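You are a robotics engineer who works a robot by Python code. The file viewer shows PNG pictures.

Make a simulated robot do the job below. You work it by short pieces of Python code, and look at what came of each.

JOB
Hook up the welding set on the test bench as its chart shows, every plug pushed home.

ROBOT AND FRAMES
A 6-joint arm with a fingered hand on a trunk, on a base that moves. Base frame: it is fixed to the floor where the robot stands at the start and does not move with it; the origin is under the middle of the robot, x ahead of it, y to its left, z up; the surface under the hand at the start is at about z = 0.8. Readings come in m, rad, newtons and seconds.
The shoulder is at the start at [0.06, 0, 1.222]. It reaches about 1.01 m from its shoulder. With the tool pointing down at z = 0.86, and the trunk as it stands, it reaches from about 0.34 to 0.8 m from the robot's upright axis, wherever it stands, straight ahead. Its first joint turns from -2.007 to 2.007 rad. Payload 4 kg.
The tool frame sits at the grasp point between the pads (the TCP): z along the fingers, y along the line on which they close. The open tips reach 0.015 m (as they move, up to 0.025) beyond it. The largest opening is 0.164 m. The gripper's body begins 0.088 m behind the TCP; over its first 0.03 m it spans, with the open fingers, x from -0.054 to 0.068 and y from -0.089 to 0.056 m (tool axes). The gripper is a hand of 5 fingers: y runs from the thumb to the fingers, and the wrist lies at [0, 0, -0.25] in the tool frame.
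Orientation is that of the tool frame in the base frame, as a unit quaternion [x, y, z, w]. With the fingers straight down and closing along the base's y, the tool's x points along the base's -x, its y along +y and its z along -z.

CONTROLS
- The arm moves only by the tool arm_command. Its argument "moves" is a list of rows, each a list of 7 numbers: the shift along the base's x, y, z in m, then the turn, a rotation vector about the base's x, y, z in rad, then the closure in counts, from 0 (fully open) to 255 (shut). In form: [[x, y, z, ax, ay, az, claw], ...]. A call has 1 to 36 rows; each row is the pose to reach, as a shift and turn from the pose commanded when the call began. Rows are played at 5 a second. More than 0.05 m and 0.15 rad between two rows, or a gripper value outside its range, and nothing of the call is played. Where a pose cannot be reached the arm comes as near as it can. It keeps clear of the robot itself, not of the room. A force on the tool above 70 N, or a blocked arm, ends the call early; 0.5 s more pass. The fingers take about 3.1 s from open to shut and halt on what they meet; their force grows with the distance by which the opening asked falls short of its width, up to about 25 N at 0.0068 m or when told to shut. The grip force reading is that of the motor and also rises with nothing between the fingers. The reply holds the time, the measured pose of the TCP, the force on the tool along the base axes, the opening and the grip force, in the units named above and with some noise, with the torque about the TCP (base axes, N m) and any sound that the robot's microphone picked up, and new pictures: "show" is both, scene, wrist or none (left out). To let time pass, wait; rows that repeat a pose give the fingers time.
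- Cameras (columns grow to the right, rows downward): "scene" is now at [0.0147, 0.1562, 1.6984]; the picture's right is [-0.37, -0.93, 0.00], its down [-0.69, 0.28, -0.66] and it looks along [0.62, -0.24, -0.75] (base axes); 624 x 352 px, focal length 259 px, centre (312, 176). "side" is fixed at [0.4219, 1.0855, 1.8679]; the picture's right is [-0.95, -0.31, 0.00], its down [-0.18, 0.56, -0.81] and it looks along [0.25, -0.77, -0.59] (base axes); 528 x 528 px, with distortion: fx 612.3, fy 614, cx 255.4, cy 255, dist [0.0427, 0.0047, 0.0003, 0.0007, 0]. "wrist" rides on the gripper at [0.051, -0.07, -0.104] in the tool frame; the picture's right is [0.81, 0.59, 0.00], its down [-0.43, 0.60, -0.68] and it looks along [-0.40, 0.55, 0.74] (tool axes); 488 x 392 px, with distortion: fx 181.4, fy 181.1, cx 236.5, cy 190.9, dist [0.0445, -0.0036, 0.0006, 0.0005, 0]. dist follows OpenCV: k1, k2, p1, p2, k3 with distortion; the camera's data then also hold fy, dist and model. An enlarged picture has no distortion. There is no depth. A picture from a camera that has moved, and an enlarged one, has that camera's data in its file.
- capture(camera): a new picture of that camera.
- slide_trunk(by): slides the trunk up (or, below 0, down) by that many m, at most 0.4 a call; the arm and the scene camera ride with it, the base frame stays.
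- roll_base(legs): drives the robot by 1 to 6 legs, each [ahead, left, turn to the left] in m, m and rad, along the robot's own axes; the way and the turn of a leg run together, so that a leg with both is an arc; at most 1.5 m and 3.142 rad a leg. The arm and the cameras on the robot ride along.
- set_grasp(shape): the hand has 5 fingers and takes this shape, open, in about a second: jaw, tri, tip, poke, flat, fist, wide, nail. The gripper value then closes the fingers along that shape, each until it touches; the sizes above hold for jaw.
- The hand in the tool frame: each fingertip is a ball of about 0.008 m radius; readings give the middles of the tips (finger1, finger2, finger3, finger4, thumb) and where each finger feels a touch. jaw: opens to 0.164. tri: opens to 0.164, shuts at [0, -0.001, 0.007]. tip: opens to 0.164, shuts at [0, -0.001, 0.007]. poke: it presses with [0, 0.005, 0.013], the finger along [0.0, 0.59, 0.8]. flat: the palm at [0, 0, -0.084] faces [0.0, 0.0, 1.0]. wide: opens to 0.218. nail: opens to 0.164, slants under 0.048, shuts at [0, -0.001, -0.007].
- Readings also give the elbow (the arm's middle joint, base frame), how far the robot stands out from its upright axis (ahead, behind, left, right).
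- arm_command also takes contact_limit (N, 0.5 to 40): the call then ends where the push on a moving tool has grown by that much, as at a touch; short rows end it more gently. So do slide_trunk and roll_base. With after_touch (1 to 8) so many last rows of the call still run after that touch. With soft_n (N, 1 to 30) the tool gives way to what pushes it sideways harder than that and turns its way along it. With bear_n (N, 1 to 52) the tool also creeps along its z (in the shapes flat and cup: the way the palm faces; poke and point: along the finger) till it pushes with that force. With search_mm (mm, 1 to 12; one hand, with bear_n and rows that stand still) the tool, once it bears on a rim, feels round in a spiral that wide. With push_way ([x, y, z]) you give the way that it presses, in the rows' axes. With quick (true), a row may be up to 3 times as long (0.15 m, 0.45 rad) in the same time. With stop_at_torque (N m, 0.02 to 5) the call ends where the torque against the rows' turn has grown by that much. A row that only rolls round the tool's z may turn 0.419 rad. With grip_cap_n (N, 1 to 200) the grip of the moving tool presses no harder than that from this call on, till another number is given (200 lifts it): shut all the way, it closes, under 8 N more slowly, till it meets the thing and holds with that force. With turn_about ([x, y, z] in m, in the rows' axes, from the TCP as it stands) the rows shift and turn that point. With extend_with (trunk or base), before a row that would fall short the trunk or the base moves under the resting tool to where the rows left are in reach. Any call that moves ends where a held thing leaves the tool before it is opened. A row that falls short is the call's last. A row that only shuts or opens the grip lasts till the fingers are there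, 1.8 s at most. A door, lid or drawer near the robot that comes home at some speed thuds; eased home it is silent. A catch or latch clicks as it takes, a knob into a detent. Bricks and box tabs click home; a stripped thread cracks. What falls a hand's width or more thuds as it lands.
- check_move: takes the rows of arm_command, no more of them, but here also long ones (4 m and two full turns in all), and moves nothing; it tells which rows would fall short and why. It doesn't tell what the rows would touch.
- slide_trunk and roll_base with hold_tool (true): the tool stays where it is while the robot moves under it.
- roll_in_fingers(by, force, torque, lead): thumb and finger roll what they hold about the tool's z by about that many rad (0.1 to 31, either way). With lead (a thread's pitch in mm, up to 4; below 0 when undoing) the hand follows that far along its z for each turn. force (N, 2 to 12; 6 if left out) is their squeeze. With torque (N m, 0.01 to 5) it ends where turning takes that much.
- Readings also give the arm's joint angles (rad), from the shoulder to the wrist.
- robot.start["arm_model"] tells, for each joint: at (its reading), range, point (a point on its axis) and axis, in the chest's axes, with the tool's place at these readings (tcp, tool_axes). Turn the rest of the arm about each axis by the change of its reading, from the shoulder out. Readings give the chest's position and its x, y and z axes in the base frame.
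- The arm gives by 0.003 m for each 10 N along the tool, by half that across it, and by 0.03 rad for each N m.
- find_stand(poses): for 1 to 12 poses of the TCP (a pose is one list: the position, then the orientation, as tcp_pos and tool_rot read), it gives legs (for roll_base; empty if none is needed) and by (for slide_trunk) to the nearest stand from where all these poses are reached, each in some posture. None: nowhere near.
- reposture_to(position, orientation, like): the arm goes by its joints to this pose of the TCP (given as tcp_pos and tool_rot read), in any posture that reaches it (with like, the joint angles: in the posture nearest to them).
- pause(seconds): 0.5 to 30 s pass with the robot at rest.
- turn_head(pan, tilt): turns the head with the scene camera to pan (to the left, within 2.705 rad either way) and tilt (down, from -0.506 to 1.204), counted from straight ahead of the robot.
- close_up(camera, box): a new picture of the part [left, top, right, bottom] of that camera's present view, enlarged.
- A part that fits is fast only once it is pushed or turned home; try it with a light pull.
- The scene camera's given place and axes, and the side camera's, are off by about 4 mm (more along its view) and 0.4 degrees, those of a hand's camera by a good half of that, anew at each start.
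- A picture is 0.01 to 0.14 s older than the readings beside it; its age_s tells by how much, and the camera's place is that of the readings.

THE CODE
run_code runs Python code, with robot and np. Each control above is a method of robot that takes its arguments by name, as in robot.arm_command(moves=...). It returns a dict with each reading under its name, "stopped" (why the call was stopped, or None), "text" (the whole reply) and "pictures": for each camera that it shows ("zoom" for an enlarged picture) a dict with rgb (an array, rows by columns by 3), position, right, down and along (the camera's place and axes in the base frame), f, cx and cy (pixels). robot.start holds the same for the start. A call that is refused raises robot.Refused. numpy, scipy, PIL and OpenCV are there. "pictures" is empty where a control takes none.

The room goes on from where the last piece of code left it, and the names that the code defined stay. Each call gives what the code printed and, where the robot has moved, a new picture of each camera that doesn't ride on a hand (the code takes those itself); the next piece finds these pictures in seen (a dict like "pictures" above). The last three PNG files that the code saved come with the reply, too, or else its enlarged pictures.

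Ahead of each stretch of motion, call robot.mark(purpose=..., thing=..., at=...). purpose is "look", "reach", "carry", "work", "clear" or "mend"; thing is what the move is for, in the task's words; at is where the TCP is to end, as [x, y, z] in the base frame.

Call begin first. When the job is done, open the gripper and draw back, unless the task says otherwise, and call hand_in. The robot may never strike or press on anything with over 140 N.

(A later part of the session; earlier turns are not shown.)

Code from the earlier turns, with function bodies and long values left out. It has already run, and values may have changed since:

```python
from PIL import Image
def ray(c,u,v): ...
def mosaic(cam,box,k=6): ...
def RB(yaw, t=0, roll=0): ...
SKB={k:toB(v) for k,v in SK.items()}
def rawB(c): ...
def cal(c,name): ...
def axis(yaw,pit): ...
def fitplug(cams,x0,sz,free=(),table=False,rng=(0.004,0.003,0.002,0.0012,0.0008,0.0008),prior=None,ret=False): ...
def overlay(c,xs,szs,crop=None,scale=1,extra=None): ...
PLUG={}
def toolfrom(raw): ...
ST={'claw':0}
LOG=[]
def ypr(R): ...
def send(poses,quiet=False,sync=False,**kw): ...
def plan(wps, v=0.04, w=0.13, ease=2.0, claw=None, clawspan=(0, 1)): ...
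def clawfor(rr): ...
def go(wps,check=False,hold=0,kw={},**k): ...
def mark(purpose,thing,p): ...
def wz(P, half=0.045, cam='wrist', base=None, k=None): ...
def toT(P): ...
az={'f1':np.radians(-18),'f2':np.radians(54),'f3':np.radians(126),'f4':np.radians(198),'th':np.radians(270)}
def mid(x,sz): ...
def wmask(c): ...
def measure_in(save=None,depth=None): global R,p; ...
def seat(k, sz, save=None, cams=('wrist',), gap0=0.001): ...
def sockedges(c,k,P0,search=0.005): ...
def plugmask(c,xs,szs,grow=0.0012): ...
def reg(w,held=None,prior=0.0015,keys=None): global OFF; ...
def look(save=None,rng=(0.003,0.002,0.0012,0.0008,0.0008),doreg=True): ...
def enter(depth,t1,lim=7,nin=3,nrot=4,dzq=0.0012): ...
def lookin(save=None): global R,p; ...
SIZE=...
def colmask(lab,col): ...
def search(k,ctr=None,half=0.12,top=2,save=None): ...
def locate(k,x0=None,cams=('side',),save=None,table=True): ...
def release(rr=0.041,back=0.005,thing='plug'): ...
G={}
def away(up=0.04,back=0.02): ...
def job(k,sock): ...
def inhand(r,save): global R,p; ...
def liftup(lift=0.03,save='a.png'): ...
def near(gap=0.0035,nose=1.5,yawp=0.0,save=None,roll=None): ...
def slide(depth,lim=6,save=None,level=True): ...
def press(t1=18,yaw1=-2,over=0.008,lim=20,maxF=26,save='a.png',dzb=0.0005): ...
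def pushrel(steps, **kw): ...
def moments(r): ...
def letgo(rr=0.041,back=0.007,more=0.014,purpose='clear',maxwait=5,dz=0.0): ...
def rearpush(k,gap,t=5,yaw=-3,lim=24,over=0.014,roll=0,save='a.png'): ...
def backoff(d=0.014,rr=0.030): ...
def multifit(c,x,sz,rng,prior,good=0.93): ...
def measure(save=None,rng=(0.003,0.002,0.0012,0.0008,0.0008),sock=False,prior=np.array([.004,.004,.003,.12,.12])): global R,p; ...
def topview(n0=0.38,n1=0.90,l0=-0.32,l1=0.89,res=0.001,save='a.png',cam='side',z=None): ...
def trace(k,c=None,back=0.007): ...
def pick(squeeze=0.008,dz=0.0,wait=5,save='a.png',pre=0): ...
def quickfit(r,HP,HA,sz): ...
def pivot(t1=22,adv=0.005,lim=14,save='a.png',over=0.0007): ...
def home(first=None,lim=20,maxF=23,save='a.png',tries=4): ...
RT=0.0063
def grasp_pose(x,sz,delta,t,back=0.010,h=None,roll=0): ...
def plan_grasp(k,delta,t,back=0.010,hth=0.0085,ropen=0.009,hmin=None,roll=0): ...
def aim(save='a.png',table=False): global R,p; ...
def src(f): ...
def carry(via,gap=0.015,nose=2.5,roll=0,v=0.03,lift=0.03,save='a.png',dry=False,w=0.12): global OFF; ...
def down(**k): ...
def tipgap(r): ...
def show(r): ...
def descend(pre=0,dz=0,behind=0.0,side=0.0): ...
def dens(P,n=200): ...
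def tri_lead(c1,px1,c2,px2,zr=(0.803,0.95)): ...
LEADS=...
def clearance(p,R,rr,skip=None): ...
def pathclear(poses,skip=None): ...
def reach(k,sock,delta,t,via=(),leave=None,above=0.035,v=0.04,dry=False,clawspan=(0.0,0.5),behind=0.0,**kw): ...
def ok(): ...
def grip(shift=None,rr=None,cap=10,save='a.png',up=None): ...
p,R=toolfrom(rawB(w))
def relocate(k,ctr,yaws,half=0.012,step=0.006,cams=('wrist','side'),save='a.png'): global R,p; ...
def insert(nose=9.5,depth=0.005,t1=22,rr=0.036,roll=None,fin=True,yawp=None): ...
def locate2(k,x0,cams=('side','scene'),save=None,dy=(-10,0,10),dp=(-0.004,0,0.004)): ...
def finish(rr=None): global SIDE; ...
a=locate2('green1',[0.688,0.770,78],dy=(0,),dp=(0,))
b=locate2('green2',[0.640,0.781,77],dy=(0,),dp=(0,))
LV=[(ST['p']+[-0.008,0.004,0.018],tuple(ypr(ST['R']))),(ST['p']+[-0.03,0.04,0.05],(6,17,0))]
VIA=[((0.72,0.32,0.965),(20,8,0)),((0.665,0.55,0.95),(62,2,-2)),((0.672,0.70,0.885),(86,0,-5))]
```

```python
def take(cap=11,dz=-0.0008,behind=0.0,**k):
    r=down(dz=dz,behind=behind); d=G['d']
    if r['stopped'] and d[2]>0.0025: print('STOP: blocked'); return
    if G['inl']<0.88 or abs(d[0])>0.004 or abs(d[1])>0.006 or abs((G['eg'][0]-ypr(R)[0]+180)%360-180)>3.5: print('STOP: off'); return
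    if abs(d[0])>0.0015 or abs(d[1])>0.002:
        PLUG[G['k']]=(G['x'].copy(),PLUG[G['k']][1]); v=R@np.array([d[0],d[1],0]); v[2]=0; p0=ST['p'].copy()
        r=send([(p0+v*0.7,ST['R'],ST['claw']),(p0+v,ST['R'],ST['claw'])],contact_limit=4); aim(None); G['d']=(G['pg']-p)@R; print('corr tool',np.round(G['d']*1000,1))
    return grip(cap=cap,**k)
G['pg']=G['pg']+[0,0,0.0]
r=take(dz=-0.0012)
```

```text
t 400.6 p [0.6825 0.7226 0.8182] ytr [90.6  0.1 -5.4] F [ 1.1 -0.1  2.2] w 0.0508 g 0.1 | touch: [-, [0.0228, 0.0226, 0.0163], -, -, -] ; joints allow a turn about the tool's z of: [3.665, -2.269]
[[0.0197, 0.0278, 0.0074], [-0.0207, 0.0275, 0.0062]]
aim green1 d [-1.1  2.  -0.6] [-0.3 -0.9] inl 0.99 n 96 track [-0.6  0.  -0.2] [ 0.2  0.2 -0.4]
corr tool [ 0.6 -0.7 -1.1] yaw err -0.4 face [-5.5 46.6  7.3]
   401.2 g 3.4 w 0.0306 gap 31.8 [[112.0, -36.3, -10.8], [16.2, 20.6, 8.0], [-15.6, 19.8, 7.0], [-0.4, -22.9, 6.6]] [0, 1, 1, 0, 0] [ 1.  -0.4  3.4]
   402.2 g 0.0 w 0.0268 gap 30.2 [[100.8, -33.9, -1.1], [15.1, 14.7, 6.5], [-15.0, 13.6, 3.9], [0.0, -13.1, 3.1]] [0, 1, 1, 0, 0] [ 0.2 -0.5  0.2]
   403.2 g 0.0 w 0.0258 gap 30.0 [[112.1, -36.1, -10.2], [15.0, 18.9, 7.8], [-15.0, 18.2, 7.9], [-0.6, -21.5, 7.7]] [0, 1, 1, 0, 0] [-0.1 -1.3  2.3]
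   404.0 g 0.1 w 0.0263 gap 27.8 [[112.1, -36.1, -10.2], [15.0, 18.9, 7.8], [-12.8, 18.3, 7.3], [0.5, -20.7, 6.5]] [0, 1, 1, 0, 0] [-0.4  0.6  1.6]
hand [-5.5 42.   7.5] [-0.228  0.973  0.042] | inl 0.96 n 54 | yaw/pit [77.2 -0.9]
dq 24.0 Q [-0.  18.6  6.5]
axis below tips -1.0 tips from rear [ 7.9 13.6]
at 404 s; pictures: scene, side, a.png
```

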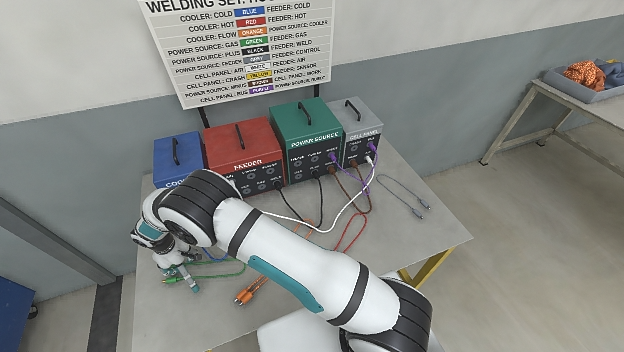

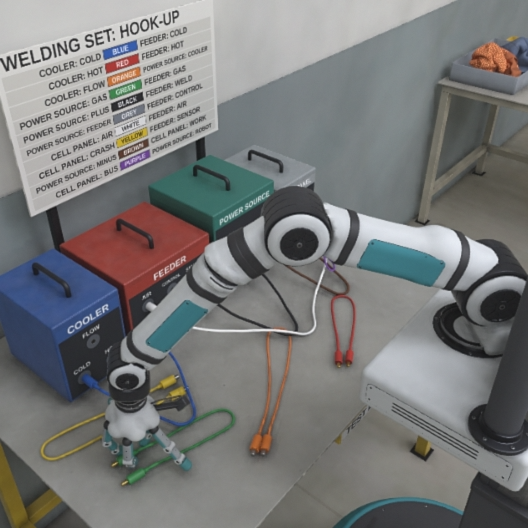

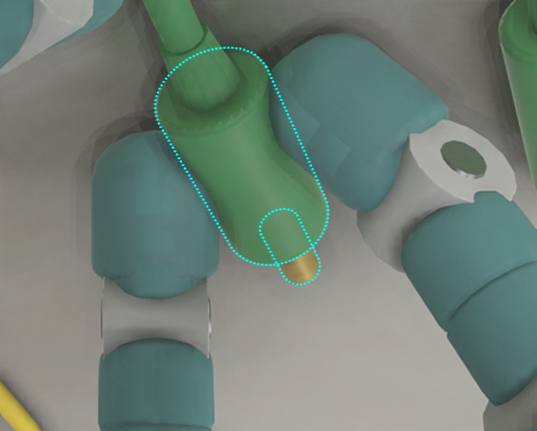

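```python
VIA=[((0.645,0.685,0.885),(86,3,-2)),((0.595,0.56,0.935),(60,8,0)),((0.64,0.43,0.965),(25,10,0)),((0.765,0.372,0.94),(13,10,0)),((0.797,0.372,0.88),(12,11,0))]
carry(VIA,nose=10,gap=0.012,v=0.025,w=0.10,lift=0.02,dry=True)
r=carry(VIA,nose=10,gap=0.012,v=0.025,w=0.10,lift=0.02)
```

```text
28 end [0.816  0.3787 0.8526] [13.4 12.8  0. ] {'table': (30, 24), 'unit': (18, 24), 'plugs': (22, 24), 'white': (-7, 23), 'blue': (39, 24), 'black': (31, 23)}
28 end [0.816  0.3787 0.8526] [13.4 12.8  0. ] {'table': (30, 24), 'unit': (18, 24), 'plugs': (22, 24), 'white': (-7, 23), 'blue': (39, 24), 'black': (31, 23)}
t 410.4 p [0.816  0.3783 0.8536] ytr [13.3 13.1 -0.1] F [-0.1 -0.4  0. ] w 0.0264 g 0.0 | touch: [-, [0.0096, 0.0161, 0.0081], [-0.0093, 0.0176, 0.0073], -, -] ; joints allow a turn about the tool's z of: [3.142, -2.793]
[[0.0131, 0.017, 0.0071], [-0.0118, 0.0178, 0.0068]]
hand [-4.8 41.2  7.8] [-0.186  0.981  0.058] | inl 1.00 n 46 | yaw/pit [2.5 9.5]
OFF [ 0.4 -0.3 -0.2] sd [0.1 0.  0.1] {'F.AIR': (46, 0.13), 'F.COLD': (23, 0.18), 'F.HOT': (75, 0.06), 'F.GAS': (84, 0.06), 'F.WELD': (35, 0.15)}
   -> tip-S [-11.8  -0.6  -1. ]
dq 24.3
at 411 s; pictures: scene, side, a.png
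```

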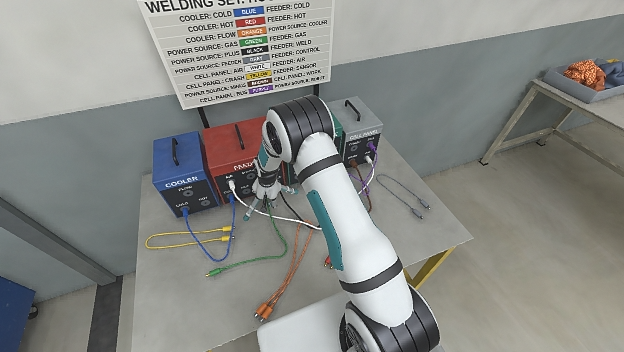

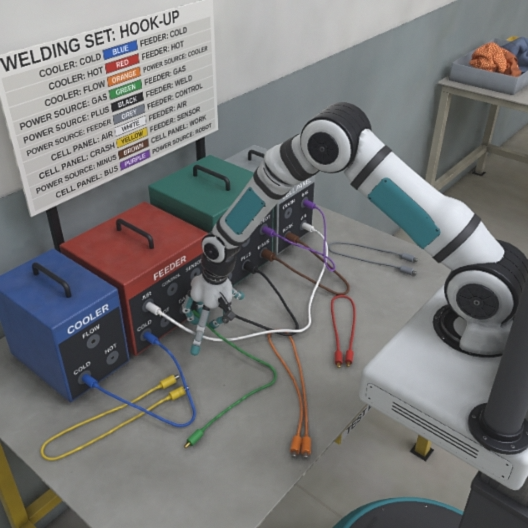

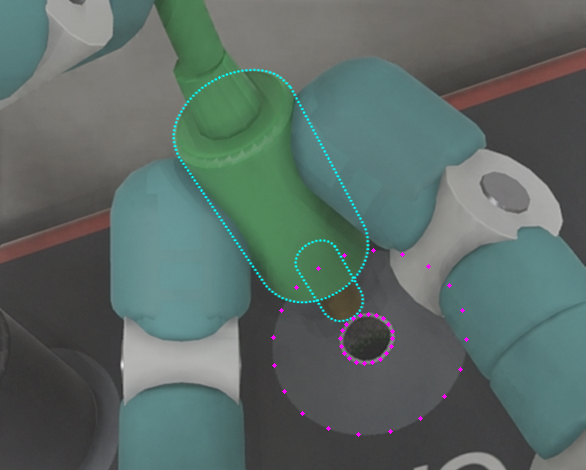

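```python
r=insert(nose=9.5,depth=0.005,t1=23)
```

```text
t 411.9 p [0.8265 0.3815 0.8545] ytr [10.4 13.4 -0.1] F [ 0.1 -0.5 -0.1] w 0.0266 g 0.1 | touch: [-, [0.009, 0.0159, 0.0079], [-0.0085, 0.0181, 0.007], -, -] ; joints allow a turn about the tool's z of: [2.967, -2.967]
hand [-4.7 41.6  7.9] [-0.177  0.983  0.052] | inl 1.00 n 47 | yaw/pit [ 0.1 10.1]
OFF [1.2 0.2 0.1] sd [0.1 0.  0.1] {'F.COLD': (26, 0.13), 'F.HOT': (65, 0.07), 'F.GAS': (40, 0.05), 'F.WELD': (52, 0.07)}
   -> tip-S [-2.   1.   0.2]
knuckle room 9.1
t 413.4 p [0.83   0.3807 0.8523] ytr [10.5 13.4 -0.3] F [-2.5  1.1 -0.6] w 0.0251 g 0.1 | touch: [-, [0.0096, 0.0157, 0.0088], [-0.0074, 0.0178, 0.0076], -, -] ; joints allow a turn about the tool's z of: [2.967, -2.967]
[[0.0134, 0.0172, 0.0074], [-0.0118, 0.0178, 0.0068]]
OFF [ 1.  -1.  -0.8] sd [0.1 0.  0.1] {'F.COLD': (29, 0.12), 'F.HOT': (93, 0.08), 'F.GAS': (33, 0.06), 'F.WELD': (52, 0.08)}
hand [-4.3 41.3  8.1] [-0.181  0.983  0.033] | inl 1.00 n 44 | face gap 11.3, axis at panel [-0.1 -0.4] yaw/pit [ 0.  11.4]
t 415.1 p [0.8367 0.3817 0.8565] ytr [10.8 22.9 -0.3] F [-2.8  0.4 -3.8] w 0.0252 g 0.1 | touch: [-, [0.008, 0.0148, 0.0066], [-0.0088, 0.0145, 0.009], -, -] ; joints allow a turn about the tool's z of: [3.142, -2.967]
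[[0.0132, 0.0153, 0.0059], [-0.0145, 0.0151, 0.0054]]
   moment at socket [0.03 0.   0.07]
OFF [ 1.   0.  -0.3] sd [0.1 0.  0. ] {'F.AIR': (53, 0.19), 'F.HOT': (156, 0.09), 'F.GAS': (22, 0.07), 'F.WELD': (50, 0.14)}
hand [-5.  36.6 15.2] [-0.177  0.928  0.329] | inl 1.00 n 38 | face gap 7.2, axis at panel [0.  0.1] yaw/pit [0.5 3.4]
t 416.9 p [0.8443 0.3812 0.8569] ytr [10.9 22.8 -0.2] F [-14.3   0.4   0. ] w 0.0255 g 0.1 | touch: [-, [0.0076, 0.0124, 0.006], [-0.0086, 0.0116, 0.0075], -, -] ; joints allow a turn about the tool's z of: [3.142, -2.967]
[[0.0134, 0.0131, 0.0043], [-0.0126, 0.0118, 0.0055]]
   moment at socket [-0.01  0.03  0.12]
t 418.0 p [0.8478 0.3801 0.8573] ytr [10.6 23.3 -0.1] F [-14.1   1.2  -0.5] w 0.025 g 0.0 | touch: [-, [0.0083, 0.0125, 0.0075], [-0.0087, 0.0136, 0.0075], -, -] ; joints allow a turn about the tool's z of: [3.142, -2.793] ; heard: snap
[[0.0128, 0.013, 0.0065], [-0.0132, 0.0125, 0.0052]]
   moment at socket [-0.05 -0.    0.1 ]
OFF [ 0.6 -0.7 -0.4] sd [0.1 0.  0. ] {'F.AIR': (48, 0.08), 'F.HOT': (168, 0.08), 'F.GAS': (19, 0.07), 'F.WELD': (52, 0.1)}
hand [-4.1 33.8 14.7] [-0.169  0.92   0.352] | inl 1.00 n 35 | face gap 0.3, axis at panel [-0.1  0.2] yaw/pit [1.  2.3]
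t 420.3 p [0.8334 0.382  0.859 ] ytr [10.2 24.4 -0. ] F [-6.9 -0.4  4.3] w 0.0574 g 0.2 | mean force: [-8.13, 0.17, 3.29] ; touch: [-, -, [-0.0077, 0.0368, 0.0142], -, -] ; joints allow a turn about the tool's z of: [3.316, -2.967]
[[0.0203, 0.0285, 0.006], [-0.0096, 0.0361, 0.0049]]
420.9 [[0.0203, 0.0285, 0.006], [-0.0211, 0.0322, 0.0074]] [-3.4  1.4  0.6] True False
421.4 [[0.0203, 0.0285, 0.006], [-0.0237, 0.0302, 0.0068]] [-1.2  0.9 -0.4] True False
421.9 [[0.0203, 0.0285, 0.006], [-0.0214, 0.0305, 0.0075]] [-2.2 -0.   0.3] False False
OFF [ 0.4 -0.7 -0.4] sd [0.1 0.  0.1] {'F.AIR': (39, 0.11), 'F.CONTROL': (15, 0.19), 'F.HOT': (171, 0.08), 'F.GAS': (35, 0.03), 'F.WELD': (52, 0.06)}
F.GAS face-S [-0.4  0.2  0.1] [-0.4  2.1] inl 1.00 n 89
11 ['L.WORK', 'P.MINUS', 'F.COLD', 'C.COLD', 'L.AIR', 'F.AIR', 'P.ROBOT', 'L.BUS', 'F.WELD', 'P.PLUS', 'F.GAS']
at 422 s; pictures: scene, side, c.png, b.png, a.png
```

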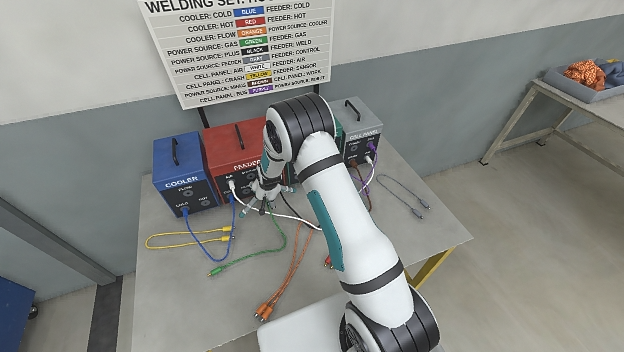

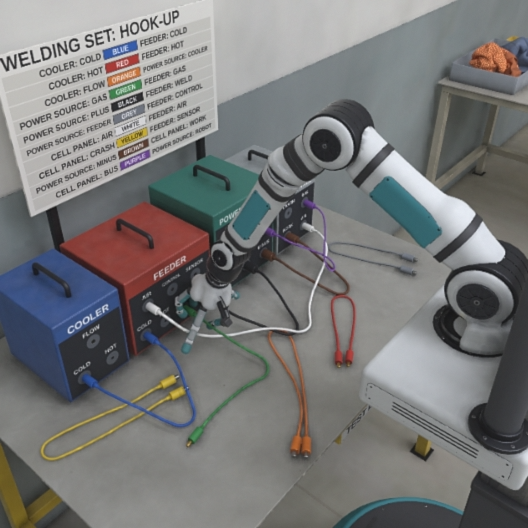

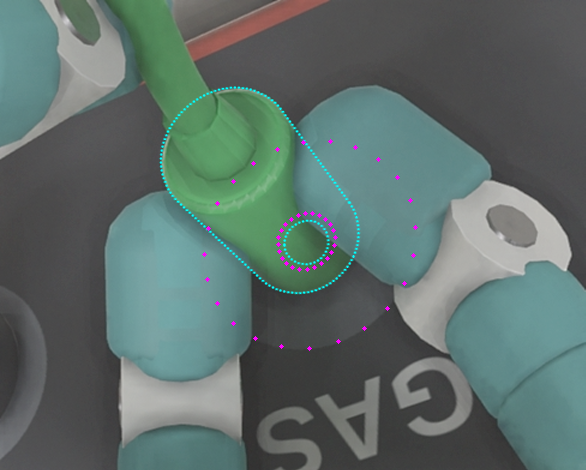

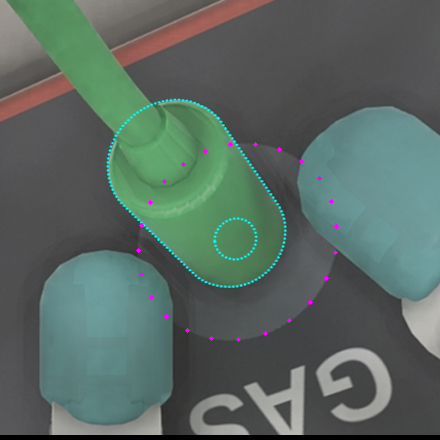

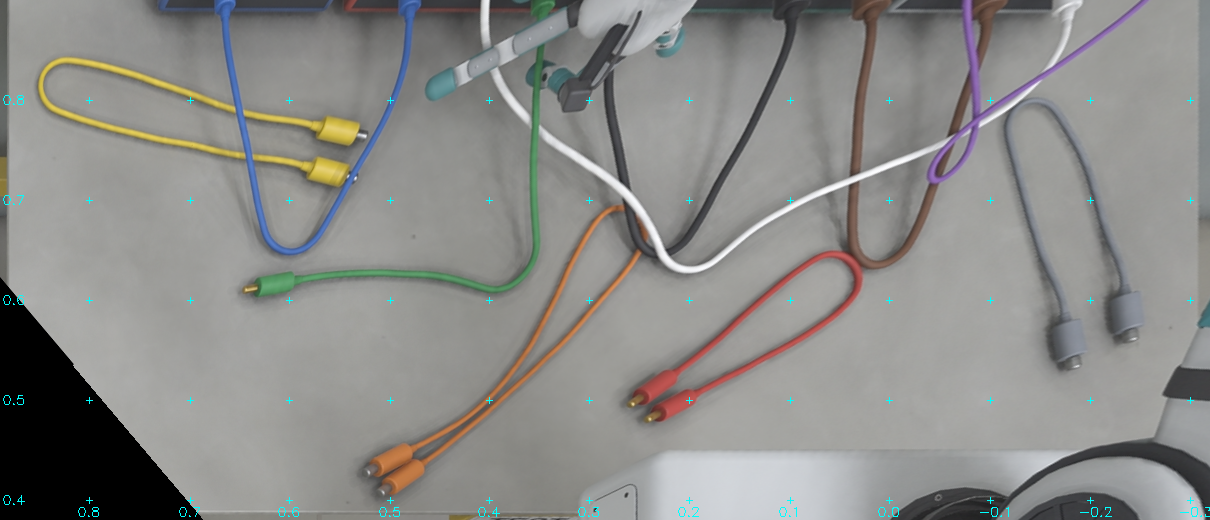

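```python
a=locate2('green2',[0.612,0.635,100]); b=locate2('orange1',[0.435,0.515,117],cams=('side',)); c=locate2('orange2',[0.412,0.503,124],cams=('side',)); d=locate2('yellow2',[0.727,0.548,-100],cams=('side',)); e=locate2('yellow1',[0.765,0.543,-100],cams=('side',))
Image.fromarray(np.hstack([a,b,c,d])).save('a.png'); trace('green2')
LEADS['green']=dens([(0.849,0.384,0.857),(0.80,0.382,0.852),(0.74,0.37,0.835),(0.66,0.355,0.808),(0.62,0.37,0.806),(0.612,0.41,0.806)],50)
LV=[(ST['p']+[-0.008,0.0,0.022],tuple(ypr(ST['R']))),(ST['p']+[-0.045,0.005,0.075],(14,17,0))]
VIA=[((0.70,0.45,0.975),(50,6,0)),((0.63,0.56,0.91),(100,0,-5))]
kw=dict(via=VIA,leave=LV,back=0.007,ropen=0.007,roll=-6,hth=0.010,clawspan=(0.2,0.7))
reach('green2','P.GAS',13,0,dry=True,**kw)
```

```text
green2 [0.6113 0.6349 0.8115] [100.6   0.1] inl 0.91 n 266
orange1 [0.431  0.5173 0.812 ] [117.1   0.1] inl 0.94 n 110
orange2 [0.4123 0.5037 0.812 ] [125.3   0.1] inl 0.92 n 113
yellow2 [0.722  0.5479 0.812 ] [-104.4   -0.1] inl 0.87 n 119
yellow1 [0.7635 0.5381 0.812 ] [-102.5   -0.1] inl 0.91 n 127
lead offset (left +) behind Q: {22: 0.2, 32: -0.2, 42: -0.3, 52: -0.1, 62: 0.4, 72: 1.1, 82: 2.5}
grasp [0.6245 0.5873 0.8188] [113.6   0.   -6. ] h 10.0 rc 26.7 thumb at -12.4
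18 {'table': (34, 15), 'unit': (37, 0), 'white': (33, 0), 'blue': (34, 15)} at grasp {'table': (-1, 0), 'blue': (12, 0)}
at 422 s; pictures: scene, side, a.png
```

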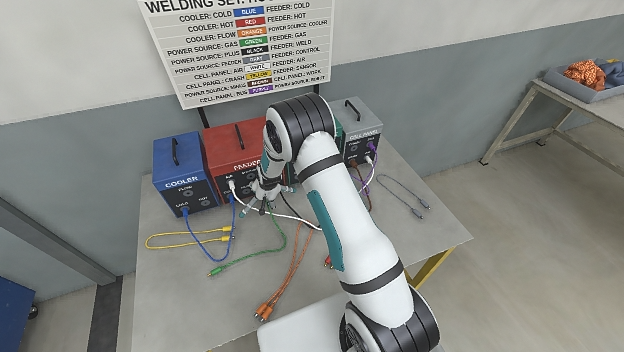

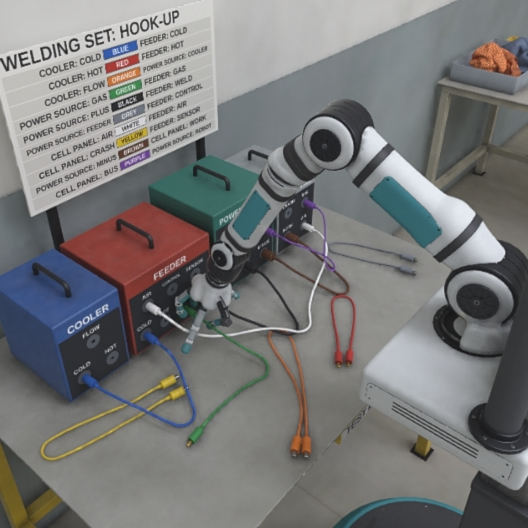

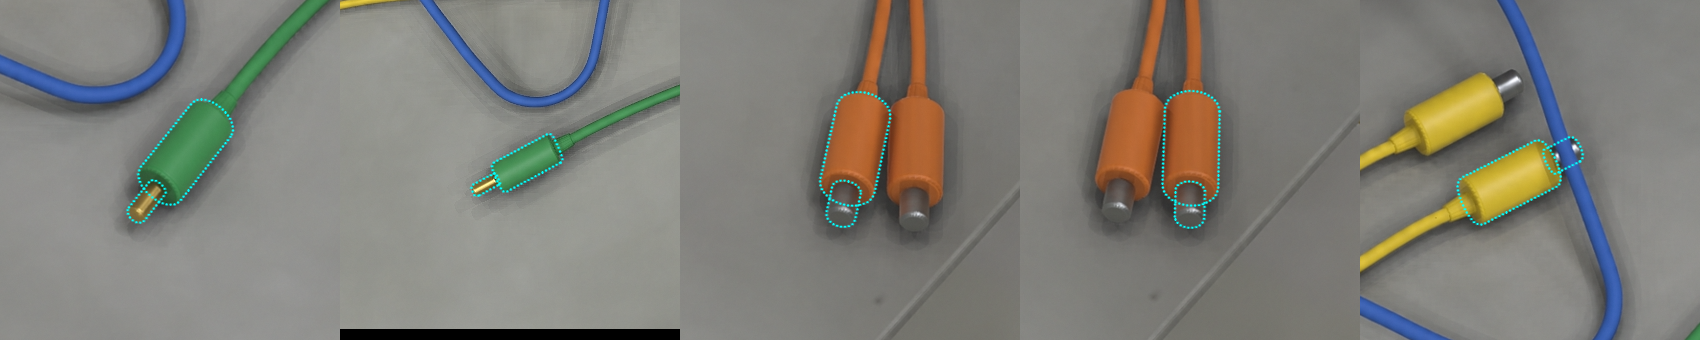

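```python
r=reach('green2','P.GAS',13,0,**kw)
if ok(): r=take(dz=-0.0008)
```

```text
grasp [0.6245 0.5873 0.8188] [113.6   0.   -6. ] h 10.0 rc 26.7 thumb at -12.4
18 {'table': (34, 15), 'unit': (37, 0), 'white': (33, 0), 'blue': (34, 15)} at grasp {'table': (-1, 0), 'blue': (12, 0)}
t 426.0 p [0.6243 0.5859 0.8525] ytr [113.9   0.4  -6. ] F [-0.5  0.4 -0.4] w 0.0504 g 0.1 | joints allow a turn about the tool's z of: [4.189, -1.745]
[[0.0202, 0.0281, 0.0068], [-0.0191, 0.0274, 0.0069]]
aim green2 d [-2.   2.6 -2. ] [-0.2 -0.6] inl 1.00 n 93 track [-1.1 -1.  -1.3] [ 0.2  0.4 -0. ]
t 428.3 p [0.6238 0.5884 0.818 ] ytr [113.2   0.4  -5.8] F [ 0.2 -0.3  2. ] w 0.0504 g 0.1 | touch: [-, [0.0234, 0.024, 0.0167], -, -, -] ; joints allow a turn about the tool's z of: [4.189, -1.745] ; stopped in row 8: the force on the tool changed by as much as was asked; the commanded pose now lies on the row's line, as far along as the tool got
[[0.0202, 0.0281, 0.0068], [-0.0191, 0.0274, 0.0069]]
aim green2 d [-0.2  2.  -1.1] [-0.3 -0.7] inl 0.99 n 104 track [0. 0. 0.] [0. 0. 0.]
corr tool [ 0.9  0.8 -0.4] yaw err -0.0 face [-5.2 49.6  8.2]
   429.0 g 3.5 w 0.0324 gap 32.1 [[112.5, -37.1, -11.7], [15.9, 20.5, 6.9], [-16.2, 20.4, 8.1], [0.0, -24.2, 6.9]] [0, 1, 1, 0, 0] [0.2 0.9 0. ]
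   430.0 g 0.1 w 0.0261 gap 29.8 [[108.5, -34.9, -5.5], [15.1, 17.8, 6.7], [-14.6, 15.4, 7.1], [-0.1, -23.8, 7.8]] [0, 1, 1, 0, 0] [0.5 0.  0.2]
   430.9 g 0.0 w 0.0267 gap 28.2 [[108.0, -34.6, -7.2], [13.6, 19.2, 8.1], [-14.5, 17.8, 6.8], [0.2, -22.1, 6.9]] [0, 1, 1, 0, 0] [ 0.3 -0.2  1. ]
   431.4 g 0.1 w 0.0255 gap 27.7 [[108.0, -34.6, -7.2], [13.6, 19.2, 8.1], [-14.1, 18.0, 8.3], [-0.1, -21.0, 7.0]] [0, 1, 1, 0, 0] [ 0.4 -0.4  1.6]
hand [-6.  43.4  9.1] [-0.227  0.973  0.043] | inl 1.00 n 53 | yaw/pit [99.9 -0.7]
dq 25.5 Q [-0.2 18.6  8. ]
axis below tips -0.2 tips from rear [ 7.  12.1]
at 431 s; pictures: scene, side, a.png
```

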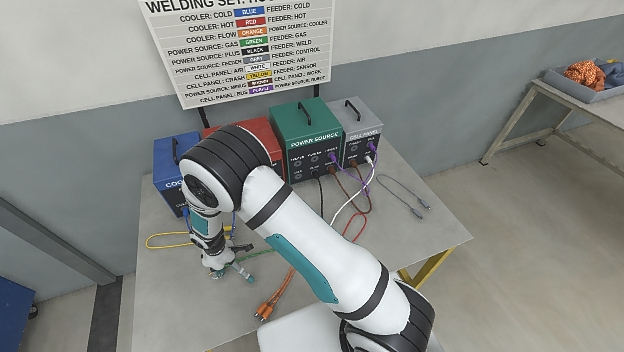

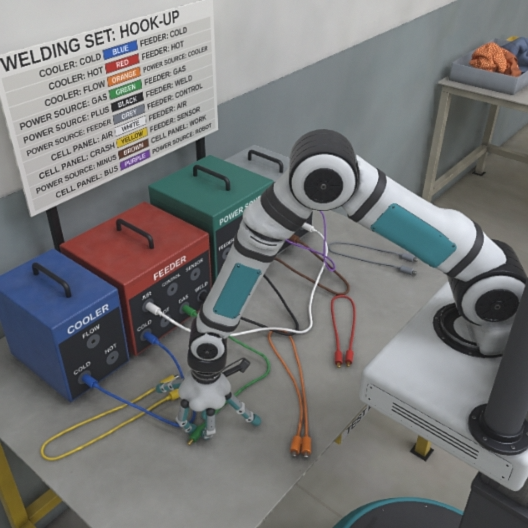

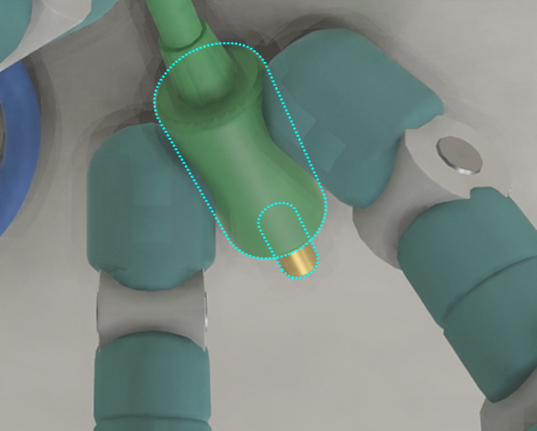

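```python
VIA=[((0.632,0.565,0.90),(106,6,-3)),((0.655,0.51,0.99),(85,12,0)),((0.705,0.42,1.045),(52,14,0)),((0.755,0.29,1.025),(18,13,0)),((0.785,0.222,0.925),(12,12,0))]
carry(VIA,nose=10,gap=0.012,v=0.025,w=0.10,lift=0.02,dry=True)
```

```text
31 end [0.8138 0.2165 0.8537] [13.3 12.8  0. ] {'table': (31, 27), 'unit': (20, 27), 'plugs': (26, 27), 'white': (31, 26), 'brown': (17, 27), 'purple': (35, 23), 'black': (16, 27)}
at 431 s; pictures: scene, side
```

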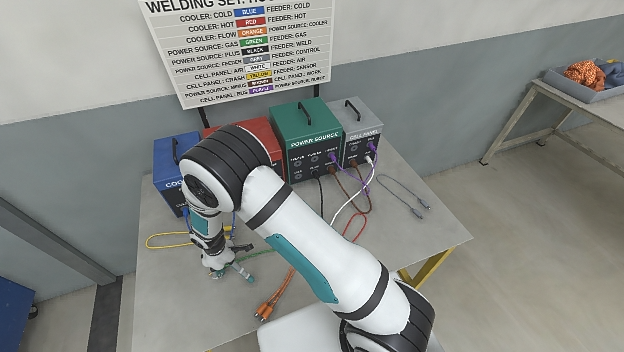

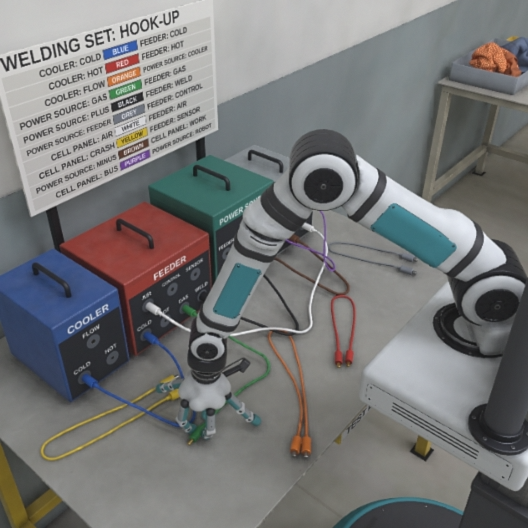

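```python
r=carry(VIA,nose=10,gap=0.012,v=0.025,w=0.10,lift=0.02)
```

```text
31 end [0.8138 0.2165 0.8537] [13.3 12.8  0. ] {'table': (31, 27), 'unit': (20, 27), 'plugs': (26, 27), 'white': (31, 26), 'brown': (17, 27), 'purple': (35, 23), 'black': (16, 27)}
t 438.1 p [0.8127 0.216  0.8551] ytr [13.1 12.2 -0.2] F [-0.1 -0.6 -0.8] w 0.025 g 0.1 | joints allow a turn about the tool's z of: [3.491, -2.443]
[[0.0115, 0.0165, 0.006], [-0.0135, 0.0173, 0.0065]]
LOST
at 438 s; pictures: scene, side
```

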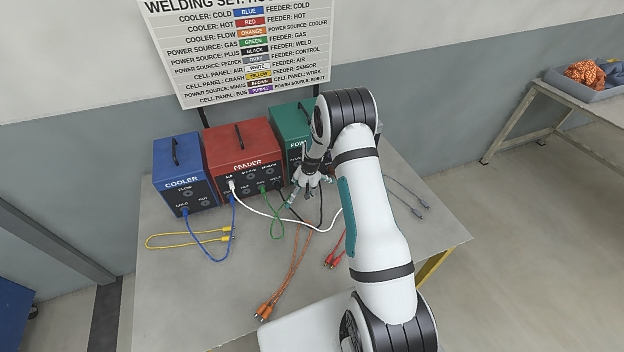

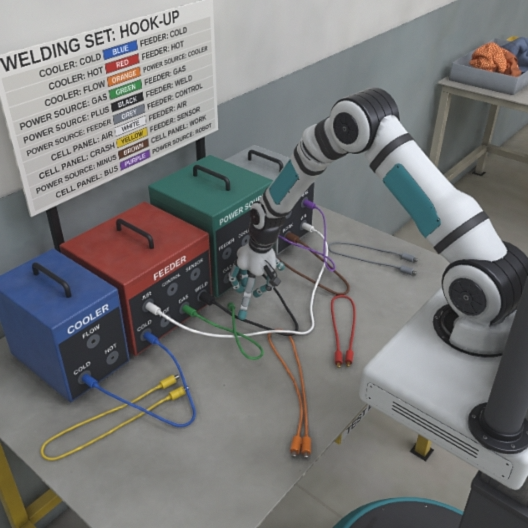

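```python
SIDE=robot.capture(camera='side')['pictures']['side']
cs=cal(mosaic('side',[170,260,320,380],k=4.5),'side'); cc=cal(mosaic('scene',[235,160,345,250],k=6),'scene'); w=robot.capture(camera='wrist')['pictures']['wrist']
h=min(cs['rgb'].shape[0],cc['rgb'].shape[0]); Image.fromarray(np.hstack([cs['rgb'][:h],cc['rgb'][:h]])).save('a.png'); Image.fromarray(w['rgb']).resize((976,784),Image.BICUBIC).save('b.png'); print(LOG[-1]['text'])
```

```text
time: 438.1
tcp_pos: [0.8343, -0.1054, 0.8551]
tool_rot: [0.756, 0.646, 0.068, 0.082]
wrist_force: [-0.3, -0.5, -0.8]
wrist_torque: [0.01, 0.01, 0.0]
width: 0.025
finger_force: 0.1
shape: tri
fingertips: [[0.108, -0.0346, -0.0072], [0.0115, 0.0165, 0.006], [-0.0135, 0.0173, 0.0065], [-0.1132, -0.0368, -0.0114], [-0.0001, -0.021, 0.007]]
joint angles: [0.15, 0.881, 0.0, 1.677, 0.202, 0.386, -0.559]
elbow: [0.5584, 0.037, 1.4166]
joints allow a turn about the tool's z of: [3.491, -2.443]
trunk travel left (down, up): [-0.75, 0.24]
robot x, y, heading: [0.2455, 0.2095, -0.381]
stands out: [0.715, 0.314, 0.312, 0.309]
chest position: [0.2504, 0.2089, 1.2214]
chest axes: [[0.9273, -0.3743, -0.002], [0.3743, 0.9273, -0.0005], [0.0021, -0.0003, 1.0]]
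head pan, tilt: [-0.377, 0.843]
at 438 s; pictures: a.png, b.png
```

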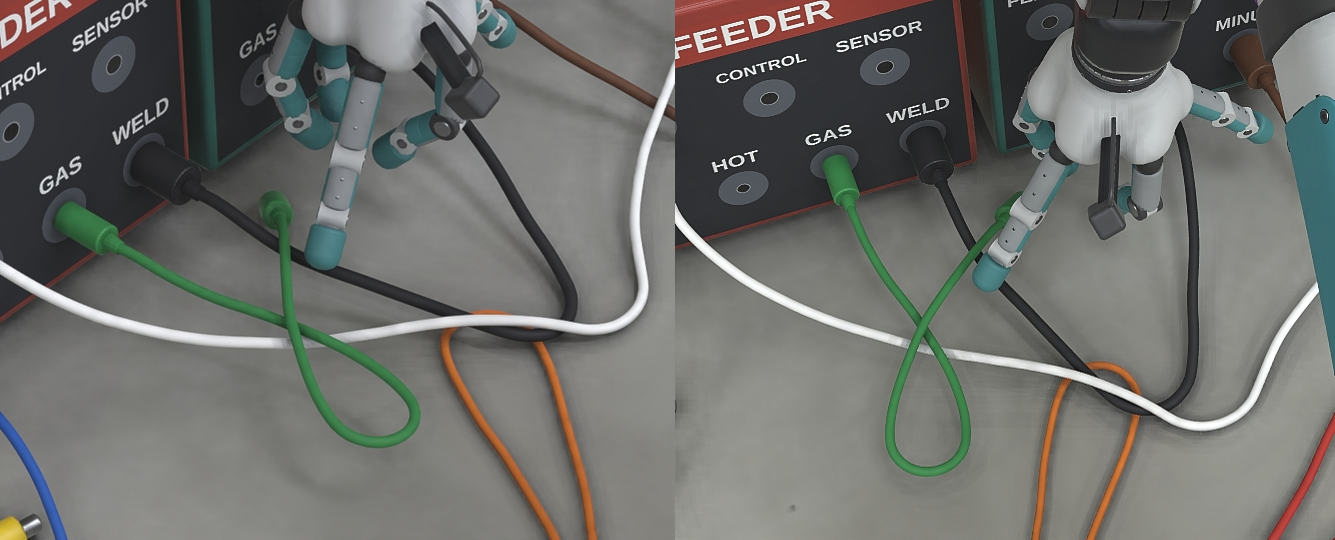

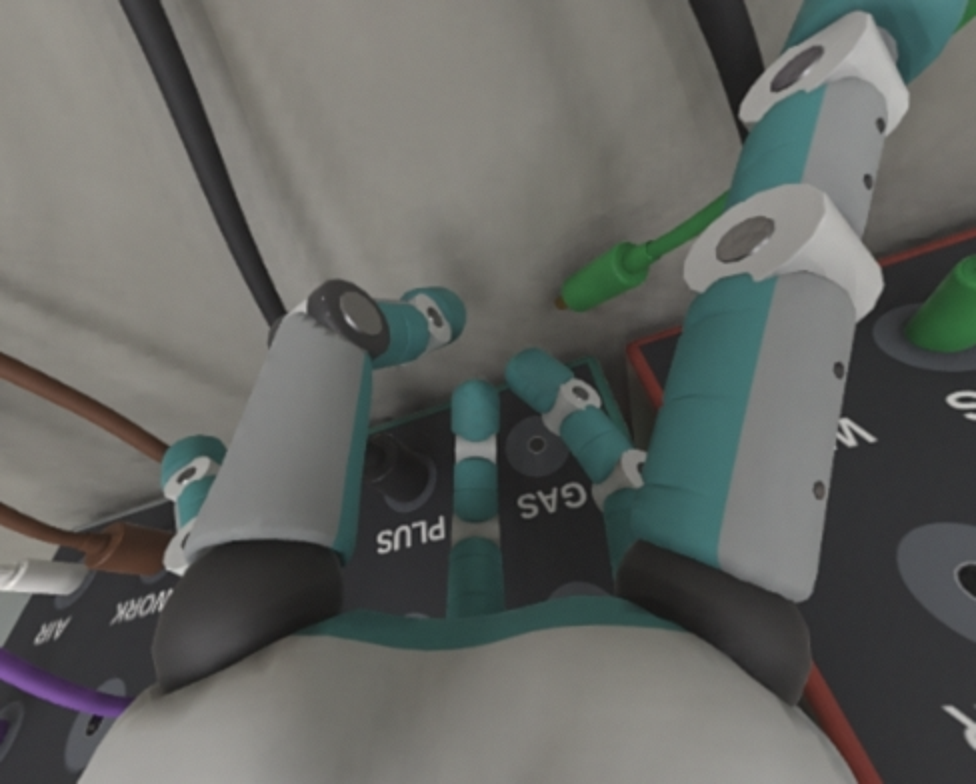

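```python
p,R=toolfrom(rawB(w)); wr=cal(w,'wrist')
def tri2(c1,uv1,c2,uv2):
    o1,d1=ray(c1,*uv1); o2,d2=ray(c2,*uv2); d1=d1/np.linalg.norm(d1); d2=d2/np.linalg.norm(d2); s=np.linalg.lstsq(np.stack([d1,-d2],1),o2-o1,rcond=None)[0]; A=o1+d1*s[0]; Bp=o2+d2*s[1]; return (A+Bp)/2,np.linalg.norm(A-Bp)
rear,e1=tri2(cs,(279,213),wr,(637/2,258/2)); tip,e2=tri2(cs,(270,196),wr,(558/2,305/2)); print(rear,e1,tip,e2)
a=(tip-rear)/np.linalg.norm(tip-rear); sz=SIZE['hose']; M=rear+a*0.0175
c1=wz(M,0.04,base=w); c1['mask']=wmask(c1); c2=wz(M,0.04,'side',base=SIDE); c3=wz(M,0.04,'scene'); best=[]
for dy in(-10,0,10):
    for dp in(-8,0,8):
        yw=np.arctan2(a[1],a[0])+np.radians(dy); pt=np.arcsin(a[2])+np.radians(dp)
        x1,_,inf=fitplug([c1,c2],np.r_[M+axis(yw,pt)*0.0175,yw,pt],sz,rng=(0.004,0.003,0.002,0.001,0.001),prior=np.array([.006,.006,.006,.2,.2])); best.append((inf['inl']**2*inf['n'],x1,inf['inl']))
best.sort(key=lambda t:-t[0]); x1=best[0][1]; print(best[0][2],x1[:3],np.degrees(x1[3:]))
ims=[overlay(c,[x1],[sz],scale=1.0,crop=170) for c in(c1,c2,c3)]; Image.fromarray(np.hstack(ims)).save('a.png')
P1=tri_lead(cs,[(284,240),(288,280),(293,330),(305,375),(330,420)],cc,[[(325,222),(290,262),(255,315),(228,370),(215,425),(222,460)]]); print(np.round(P1,3))
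P2=tri_lead(cs,[(150,263),(200,290),(260,315),(320,337),(380,365)],cc,[[(180,215),(205,270),(240,318),(275,370),(293,420)]]); print(np.round(P2,3))
P3=tri_lead(cs,[(10,272),(70,308),(140,332),(220,342),(350,335),(430,323),(520,323)],cc,[[(0,210),(40,258),(110,303),(200,340),(300,358),(380,370),(450,395)]]); print(np.round(P3,3))
P4=tri_lead(cs,[(215,205),(260,237),(350,277),(420,305)],cc,[[(268,190),(295,245),(335,295),(400,360)]]); print(np.round(P4,3))
```

```text
[0.8127 0.2836 0.8323] 0.00032311308354045915 [0.8472 0.2541 0.8067] 0.0009677744810677691
0.8087431693989071 [0.8381 0.2627 0.8121] [-41.1403 -30.3262]
[[0.78  0.315 0.851 0.189]
 [0.751 0.344 0.858 0.242]
 [0.724 0.37  0.856 0.198]
 [0.697 0.39  0.855 0.335]
 [0.668 0.404 0.851 0.292]]
[[0.818 0.382 0.858 0.341]
 [0.785 0.378 0.855 0.199]
 [0.749 0.369 0.851 0.362]
 [0.714 0.36  0.85  0.239]
 [0.675 0.356 0.851 0.619]]
[[0.809 0.488 0.929 0.91 ]
 [0.785 0.471 0.907 0.761]
 [0.763 0.445 0.885 0.212]
 [0.737 0.412 0.87  0.306]
 [0.707 0.343 0.844 0.486]
 [0.689 0.297 0.831 0.539]
 [0.659 0.254 0.818 0.127]]
[[0.828 0.32  0.854 0.173]
 [0.797 0.317 0.845 0.297]
 [0.745 0.3   0.834 0.357]
 [0.709 0.281 0.821 0.265]]
at 438 s; pictures: a.png
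```

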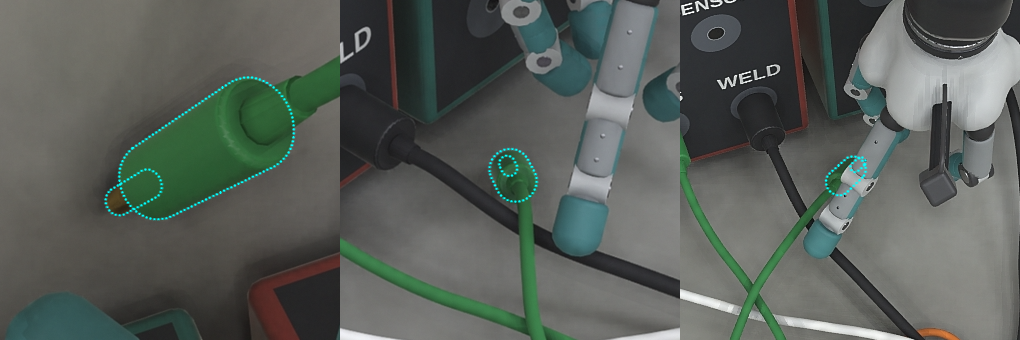

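```python
PLUG['green2']=(x1,sz)
LEADS['white']=dens(np.r_[[[0.849,0.494,0.937]],P3[:,:3],[[0.635,0.215,0.807],[0.635,0.18,0.807],[0.675,0.12,0.812],[0.70,0.04,0.83],[0.735,-0.036,0.83],[0.765,-0.079,0.839],[0.802,-0.108,0.853],[0.849,-0.118,0.857]]],150)
LEADS['green']=dens(np.r_[[[0.849,0.384,0.857]],P2[:,:3],[[0.645,0.37,0.85]]],50); LEADS['green2']=dens(np.r_[[[0.815,0.283,0.83]],P1[:,:3],[[0.645,0.39,0.85]]],50)
LEADS['black']=dens(np.r_[[[0.849,0.32,0.857]],P4[:,:3],[(0.67,0.262,0.812),(0.65,0.24,0.812),(0.67,0.21,0.809),(0.73,0.18,0.82),(0.80,0.15,0.848),(0.849,0.146,0.857)]],90)
def freepose(x,sz,delta,t,roll,back=0.0075,above=0.002):
    a=axis(*x[3:]); Q=x[:3]-a*(sz[1]-back); e=(np.degrees(x[3])+delta,t,roll); Rg=RB(*e); ha=a@Rg
    rc=(sz[0]+RT)/np.sqrt(1-ha[0]**2)/0.5878; return Q-Rg@np.array([0,0.809*rc,0.0065-above/np.hypot(ha[0],ha[1])]),e,rc,ha
for dl in(8,13,18):
  for roll in(5,10,15):
    for t in(0,):
      pg,eg,rc,ha=freepose(x1,sz,dl,t,roll); Rg=RB(*eg); c=clawfor(rc+0.007); print(dl,roll,t,np.round(ha,2),pathclear([(pg-Rg[:,2]*h,Rg,c) for h in(0.04,0.03,0.02,0.01,0)]))
for t in(22,30):
    S=SKB['P.GAS']; e=(11,t,0); Rg=RB(*e); pp=S-[0.026,0,0]-Rg@np.array([0,0.015,0.006]); print(t,pathclear([(pp-[0.026,0,0],Rg,clawfor(0.023)),(pp,Rg,clawfor(0.023)),(pp-[0.018,0,0],Rg,clawfor(0.0355))]))
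```

```text
8 5 0 [-0.16  0.85  0.49] {'table': (10, 4), 'unit': (12, 4), 'plugs': (-4, 4), 'black': (-10, 3), 'green': (-4, 4), 'green2': (-1, 1)}
8 10 0 [-0.21  0.85  0.48] {'table': (9, 4), 'unit': (15, 4), 'plugs': (0, 4), 'black': (-10, 3), 'green': (1, 4), 'green2': (2, 1)}
8 15 0 [-0.25  0.85  0.46] {'table': (0, 4), 'unit': (17, 4), 'plugs': (6, 4), 'white': (40, 4), 'black': (-10, 3), 'green': (7, 4), 'green2': (4, 2)}
13 5 0 [-0.24  0.84  0.49] {'table': (10, 4), 'unit': (13, 4), 'plugs': (3, 4), 'black': (-9, 4), 'green': (-3, 4), 'green2': (4, 1)}
13 10 0 [-0.28  0.84  0.46] {'table': (9, 4), 'unit': (16, 4), 'plugs': (6, 4), 'black': (-9, 4), 'green': (2, 4), 'green2': (6, 2)}
13 15 0 [-0.32  0.84  0.44] {'table': (0, 4), 'unit': (18, 4), 'plugs': (7, 4), 'white': (39, 4), 'black': (-9, 4), 'green': (7, 4), 'green2': (8, 2)}
18 5 0 [-0.31  0.82  0.48] {'table': (10, 4), 'unit': (15, 4), 'plugs': (1, 4), 'black': (-10, 4), 'green': (-2, 4), 'green2': (9, 1)}
18 10 0 [-0.35  0.82  0.45] {'table': (9, 4), 'unit': (17, 4), 'plugs': (3, 4), 'white': (40, 4), 'black': (-11, 4), 'green': (3, 4), 'green2': (10, 3)}
18 15 0 [-0.39  0.82  0.42] {'table': (0, 4), 'unit': (19, 4), 'plugs': (5, 4), 'white': (39, 4), 'black': (-11, 4), 'green': (8, 4), 'green2': (10, 3)}
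22 {'table': (26, 2), 'unit': (0, 1), 'plugs': (16, 1), 'brown': (16, 1), 'black': (2, 1), 'green': (35, 0), 'green2': (-6, 2)}
30 {'table': (20, 2), 'unit': (4, 1), 'plugs': (18, 1), 'brown': (18, 1), 'black': (-3, 1), 'green': (35, 0), 'green2': (-8, 1)}
at 438 s; pictures: none, as the robot has not moved
```

```python
def aim2(save='a.png'):
    global p,R
    k=G['k']; x,sz=PLUG[k]; w=robot.capture(camera='wrist')['pictures']['wrist']; p,R=toolfrom(rawB(w))
    c=wz(mid(x,sz),0.05,base=w); c['mask']=wmask(c); x1,inf=multifit(c,x,sz,(0.004,0.003,0.002,0.0012,0.0008,0.0008),np.array([.004,.004,.004,.12,.12]))
    print('aim',k,'d',np.round((x1-x)[:3]*1000,1),np.round(np.degrees(x1-x)[3:],1),'inl %.2f n %d'%(inf['inl'],inf['n']),'track',np.round((p-ST['p'])*1000,1))
    G['x']=x1; G['inl']=inf['inl']; G['perr']=p-ST['p']; pg,eg,rc,ha=freepose(x1,sz,G['delta'],G['t'],G['roll'],G['back']); G['pg'],G['eg']=pg,eg; Rg=RB(*eg)
    Q=toT(x1[:3]-axis(*x1[3:])*(sz[1]-G['back'])); G['Qt']=Q; print('Q in tool',np.round(Q*1000,1),'want',np.round([0,809*rc,4.2],1),'axis',np.round(axis(*x1[3:])@R,3))
    ex=[pg+Rg@np.array([G['ro']*np.cos(a),G['ro']*np.sin(a),0.007]) for a in(az['f2'],az['f3'],az['th'])]
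    if save: Image.fromarray(np.hstack([overlay(c,[x1],[sz],scale=1.0,extra=np.array(ex)),overlay(cal(w,'wrist'),[],[],scale=1,extra=np.array(ex))])).save(save)
pg,eg,rc,ha=freepose(x1,sz,11,0,11,0.008); G.update(k='green2',delta=11,t=0,roll=11,back=0.008,rc=rc,ro=rc+0.007,h=0.007,pg=pg,eg=eg); Rg=RB(*eg); ST['yaw']=ypr(ST['R'])[0]
wps=[(ST['p']+[-0.008,0.004,0.028],(8,9,2)),(pg-Rg[:,2]*0.055+[-0.004,-0.008,0],(-22,2,9)),(pg-Rg[:,2]*0.036,eg)]
poses,_=plan(wps,v=0.025,w=0.11,claw=clawfor(G['ro']),clawspan=(0,0.6)); print(len(poses),pathclear(poses[1:]))
mark('mend',G['thing'],pg); r=go(wps,v=0.025,w=0.11,claw=clawfor(G['ro']),clawspan=(0,0.6),hold=1); aim2()
```

```text
10 {'unit': (19, 8), 'plugs': (18, 8), 'brown': (34, 0), 'black': (9, 8), 'green': (29, 8), 'green2': (8, 8)}
t 440.4 p [0.7968 0.2823 0.867 ] ytr [-30.2   0.   10.8] F [ 1.  -0.4 -0.3] w 0.0506 g 0.0 | joints allow a turn about the tool's z of: [2.793, -3.142]
aim green2 d [-0.8 -0.7 -0.7] [-0.2  1. ] inl 0.99 n 77 track [-1.8  0.4  1.8]
Q in tool [-0.7 22.9 43.1] want [ 0.  21.7  4.2] axis [-0.258  0.854  0.452]
at 440 s; pictures: scene, side, a.png
```

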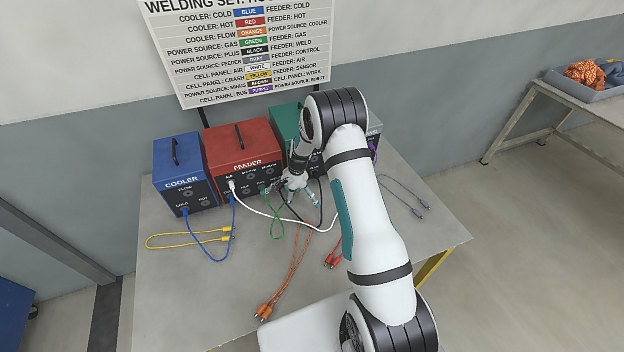

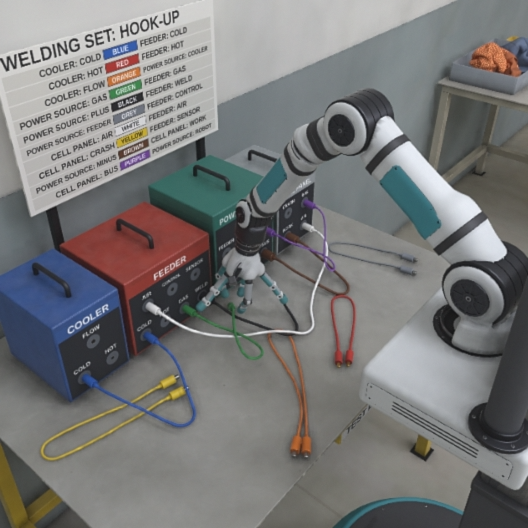

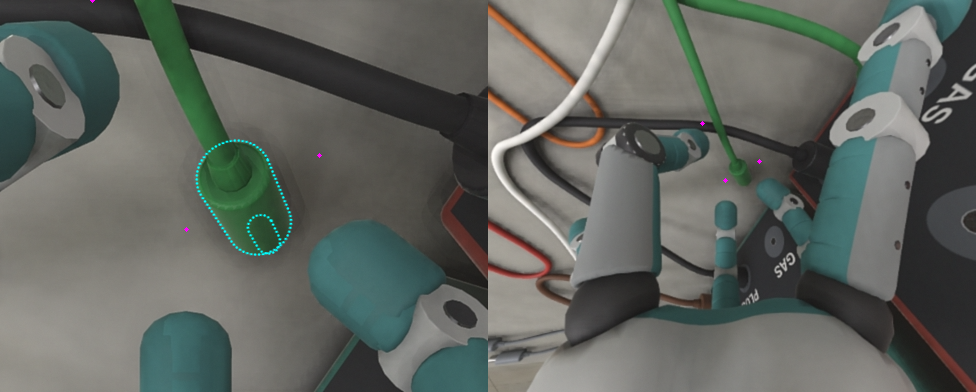

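```python
PLUG['green2']=(G['x'].copy(),sz); pg=G['pg']-G['perr']*0.6; Rg=RB(*G['eg']); c=ST['claw']; mark('reach',G['thing'],pg)
r=send([(pg-Rg[:,2]*h,Rg,c) for h in(0.030,0.022,0.015,0.009,0.004,0.001,0,0)],contact_limit=4); ST['yaw']=G['eg'][0]; show(r); aim2()
```

```text
t 442.8 p [0.8023 0.2871 0.8333] ytr [-30.2   0.1  10.9] F [1.5 0.6 2.8] w 0.0526 g 0.1 | joints allow a turn about the tool's z of: [2.793, -3.142] ; stopped in row 8: the force on the tool changed by as much as was asked; the commanded pose now lies on the row's line, as far along as the tool got
   442.8 g 0.1 w 0.0526 gap 41.3 [[108.0, -34.6, -7.2], [21.3, 28.6, 6.3], [-20.0, 28.2, 7.1], [0.2, -33.6, 6.1]] [] [1.5 0.6 2.8]
aim green2 d [ 1.   2.5 -6.9] [-6.5 -2.4] inl 0.84 n 43 track [0. 0. 0.]
Q in tool [ 1.8 20.9 14.9] want [ 0.  21.8  4.2] axis [-0.353  0.81   0.468]
at 443 s; pictures: scene, side, a.png
```

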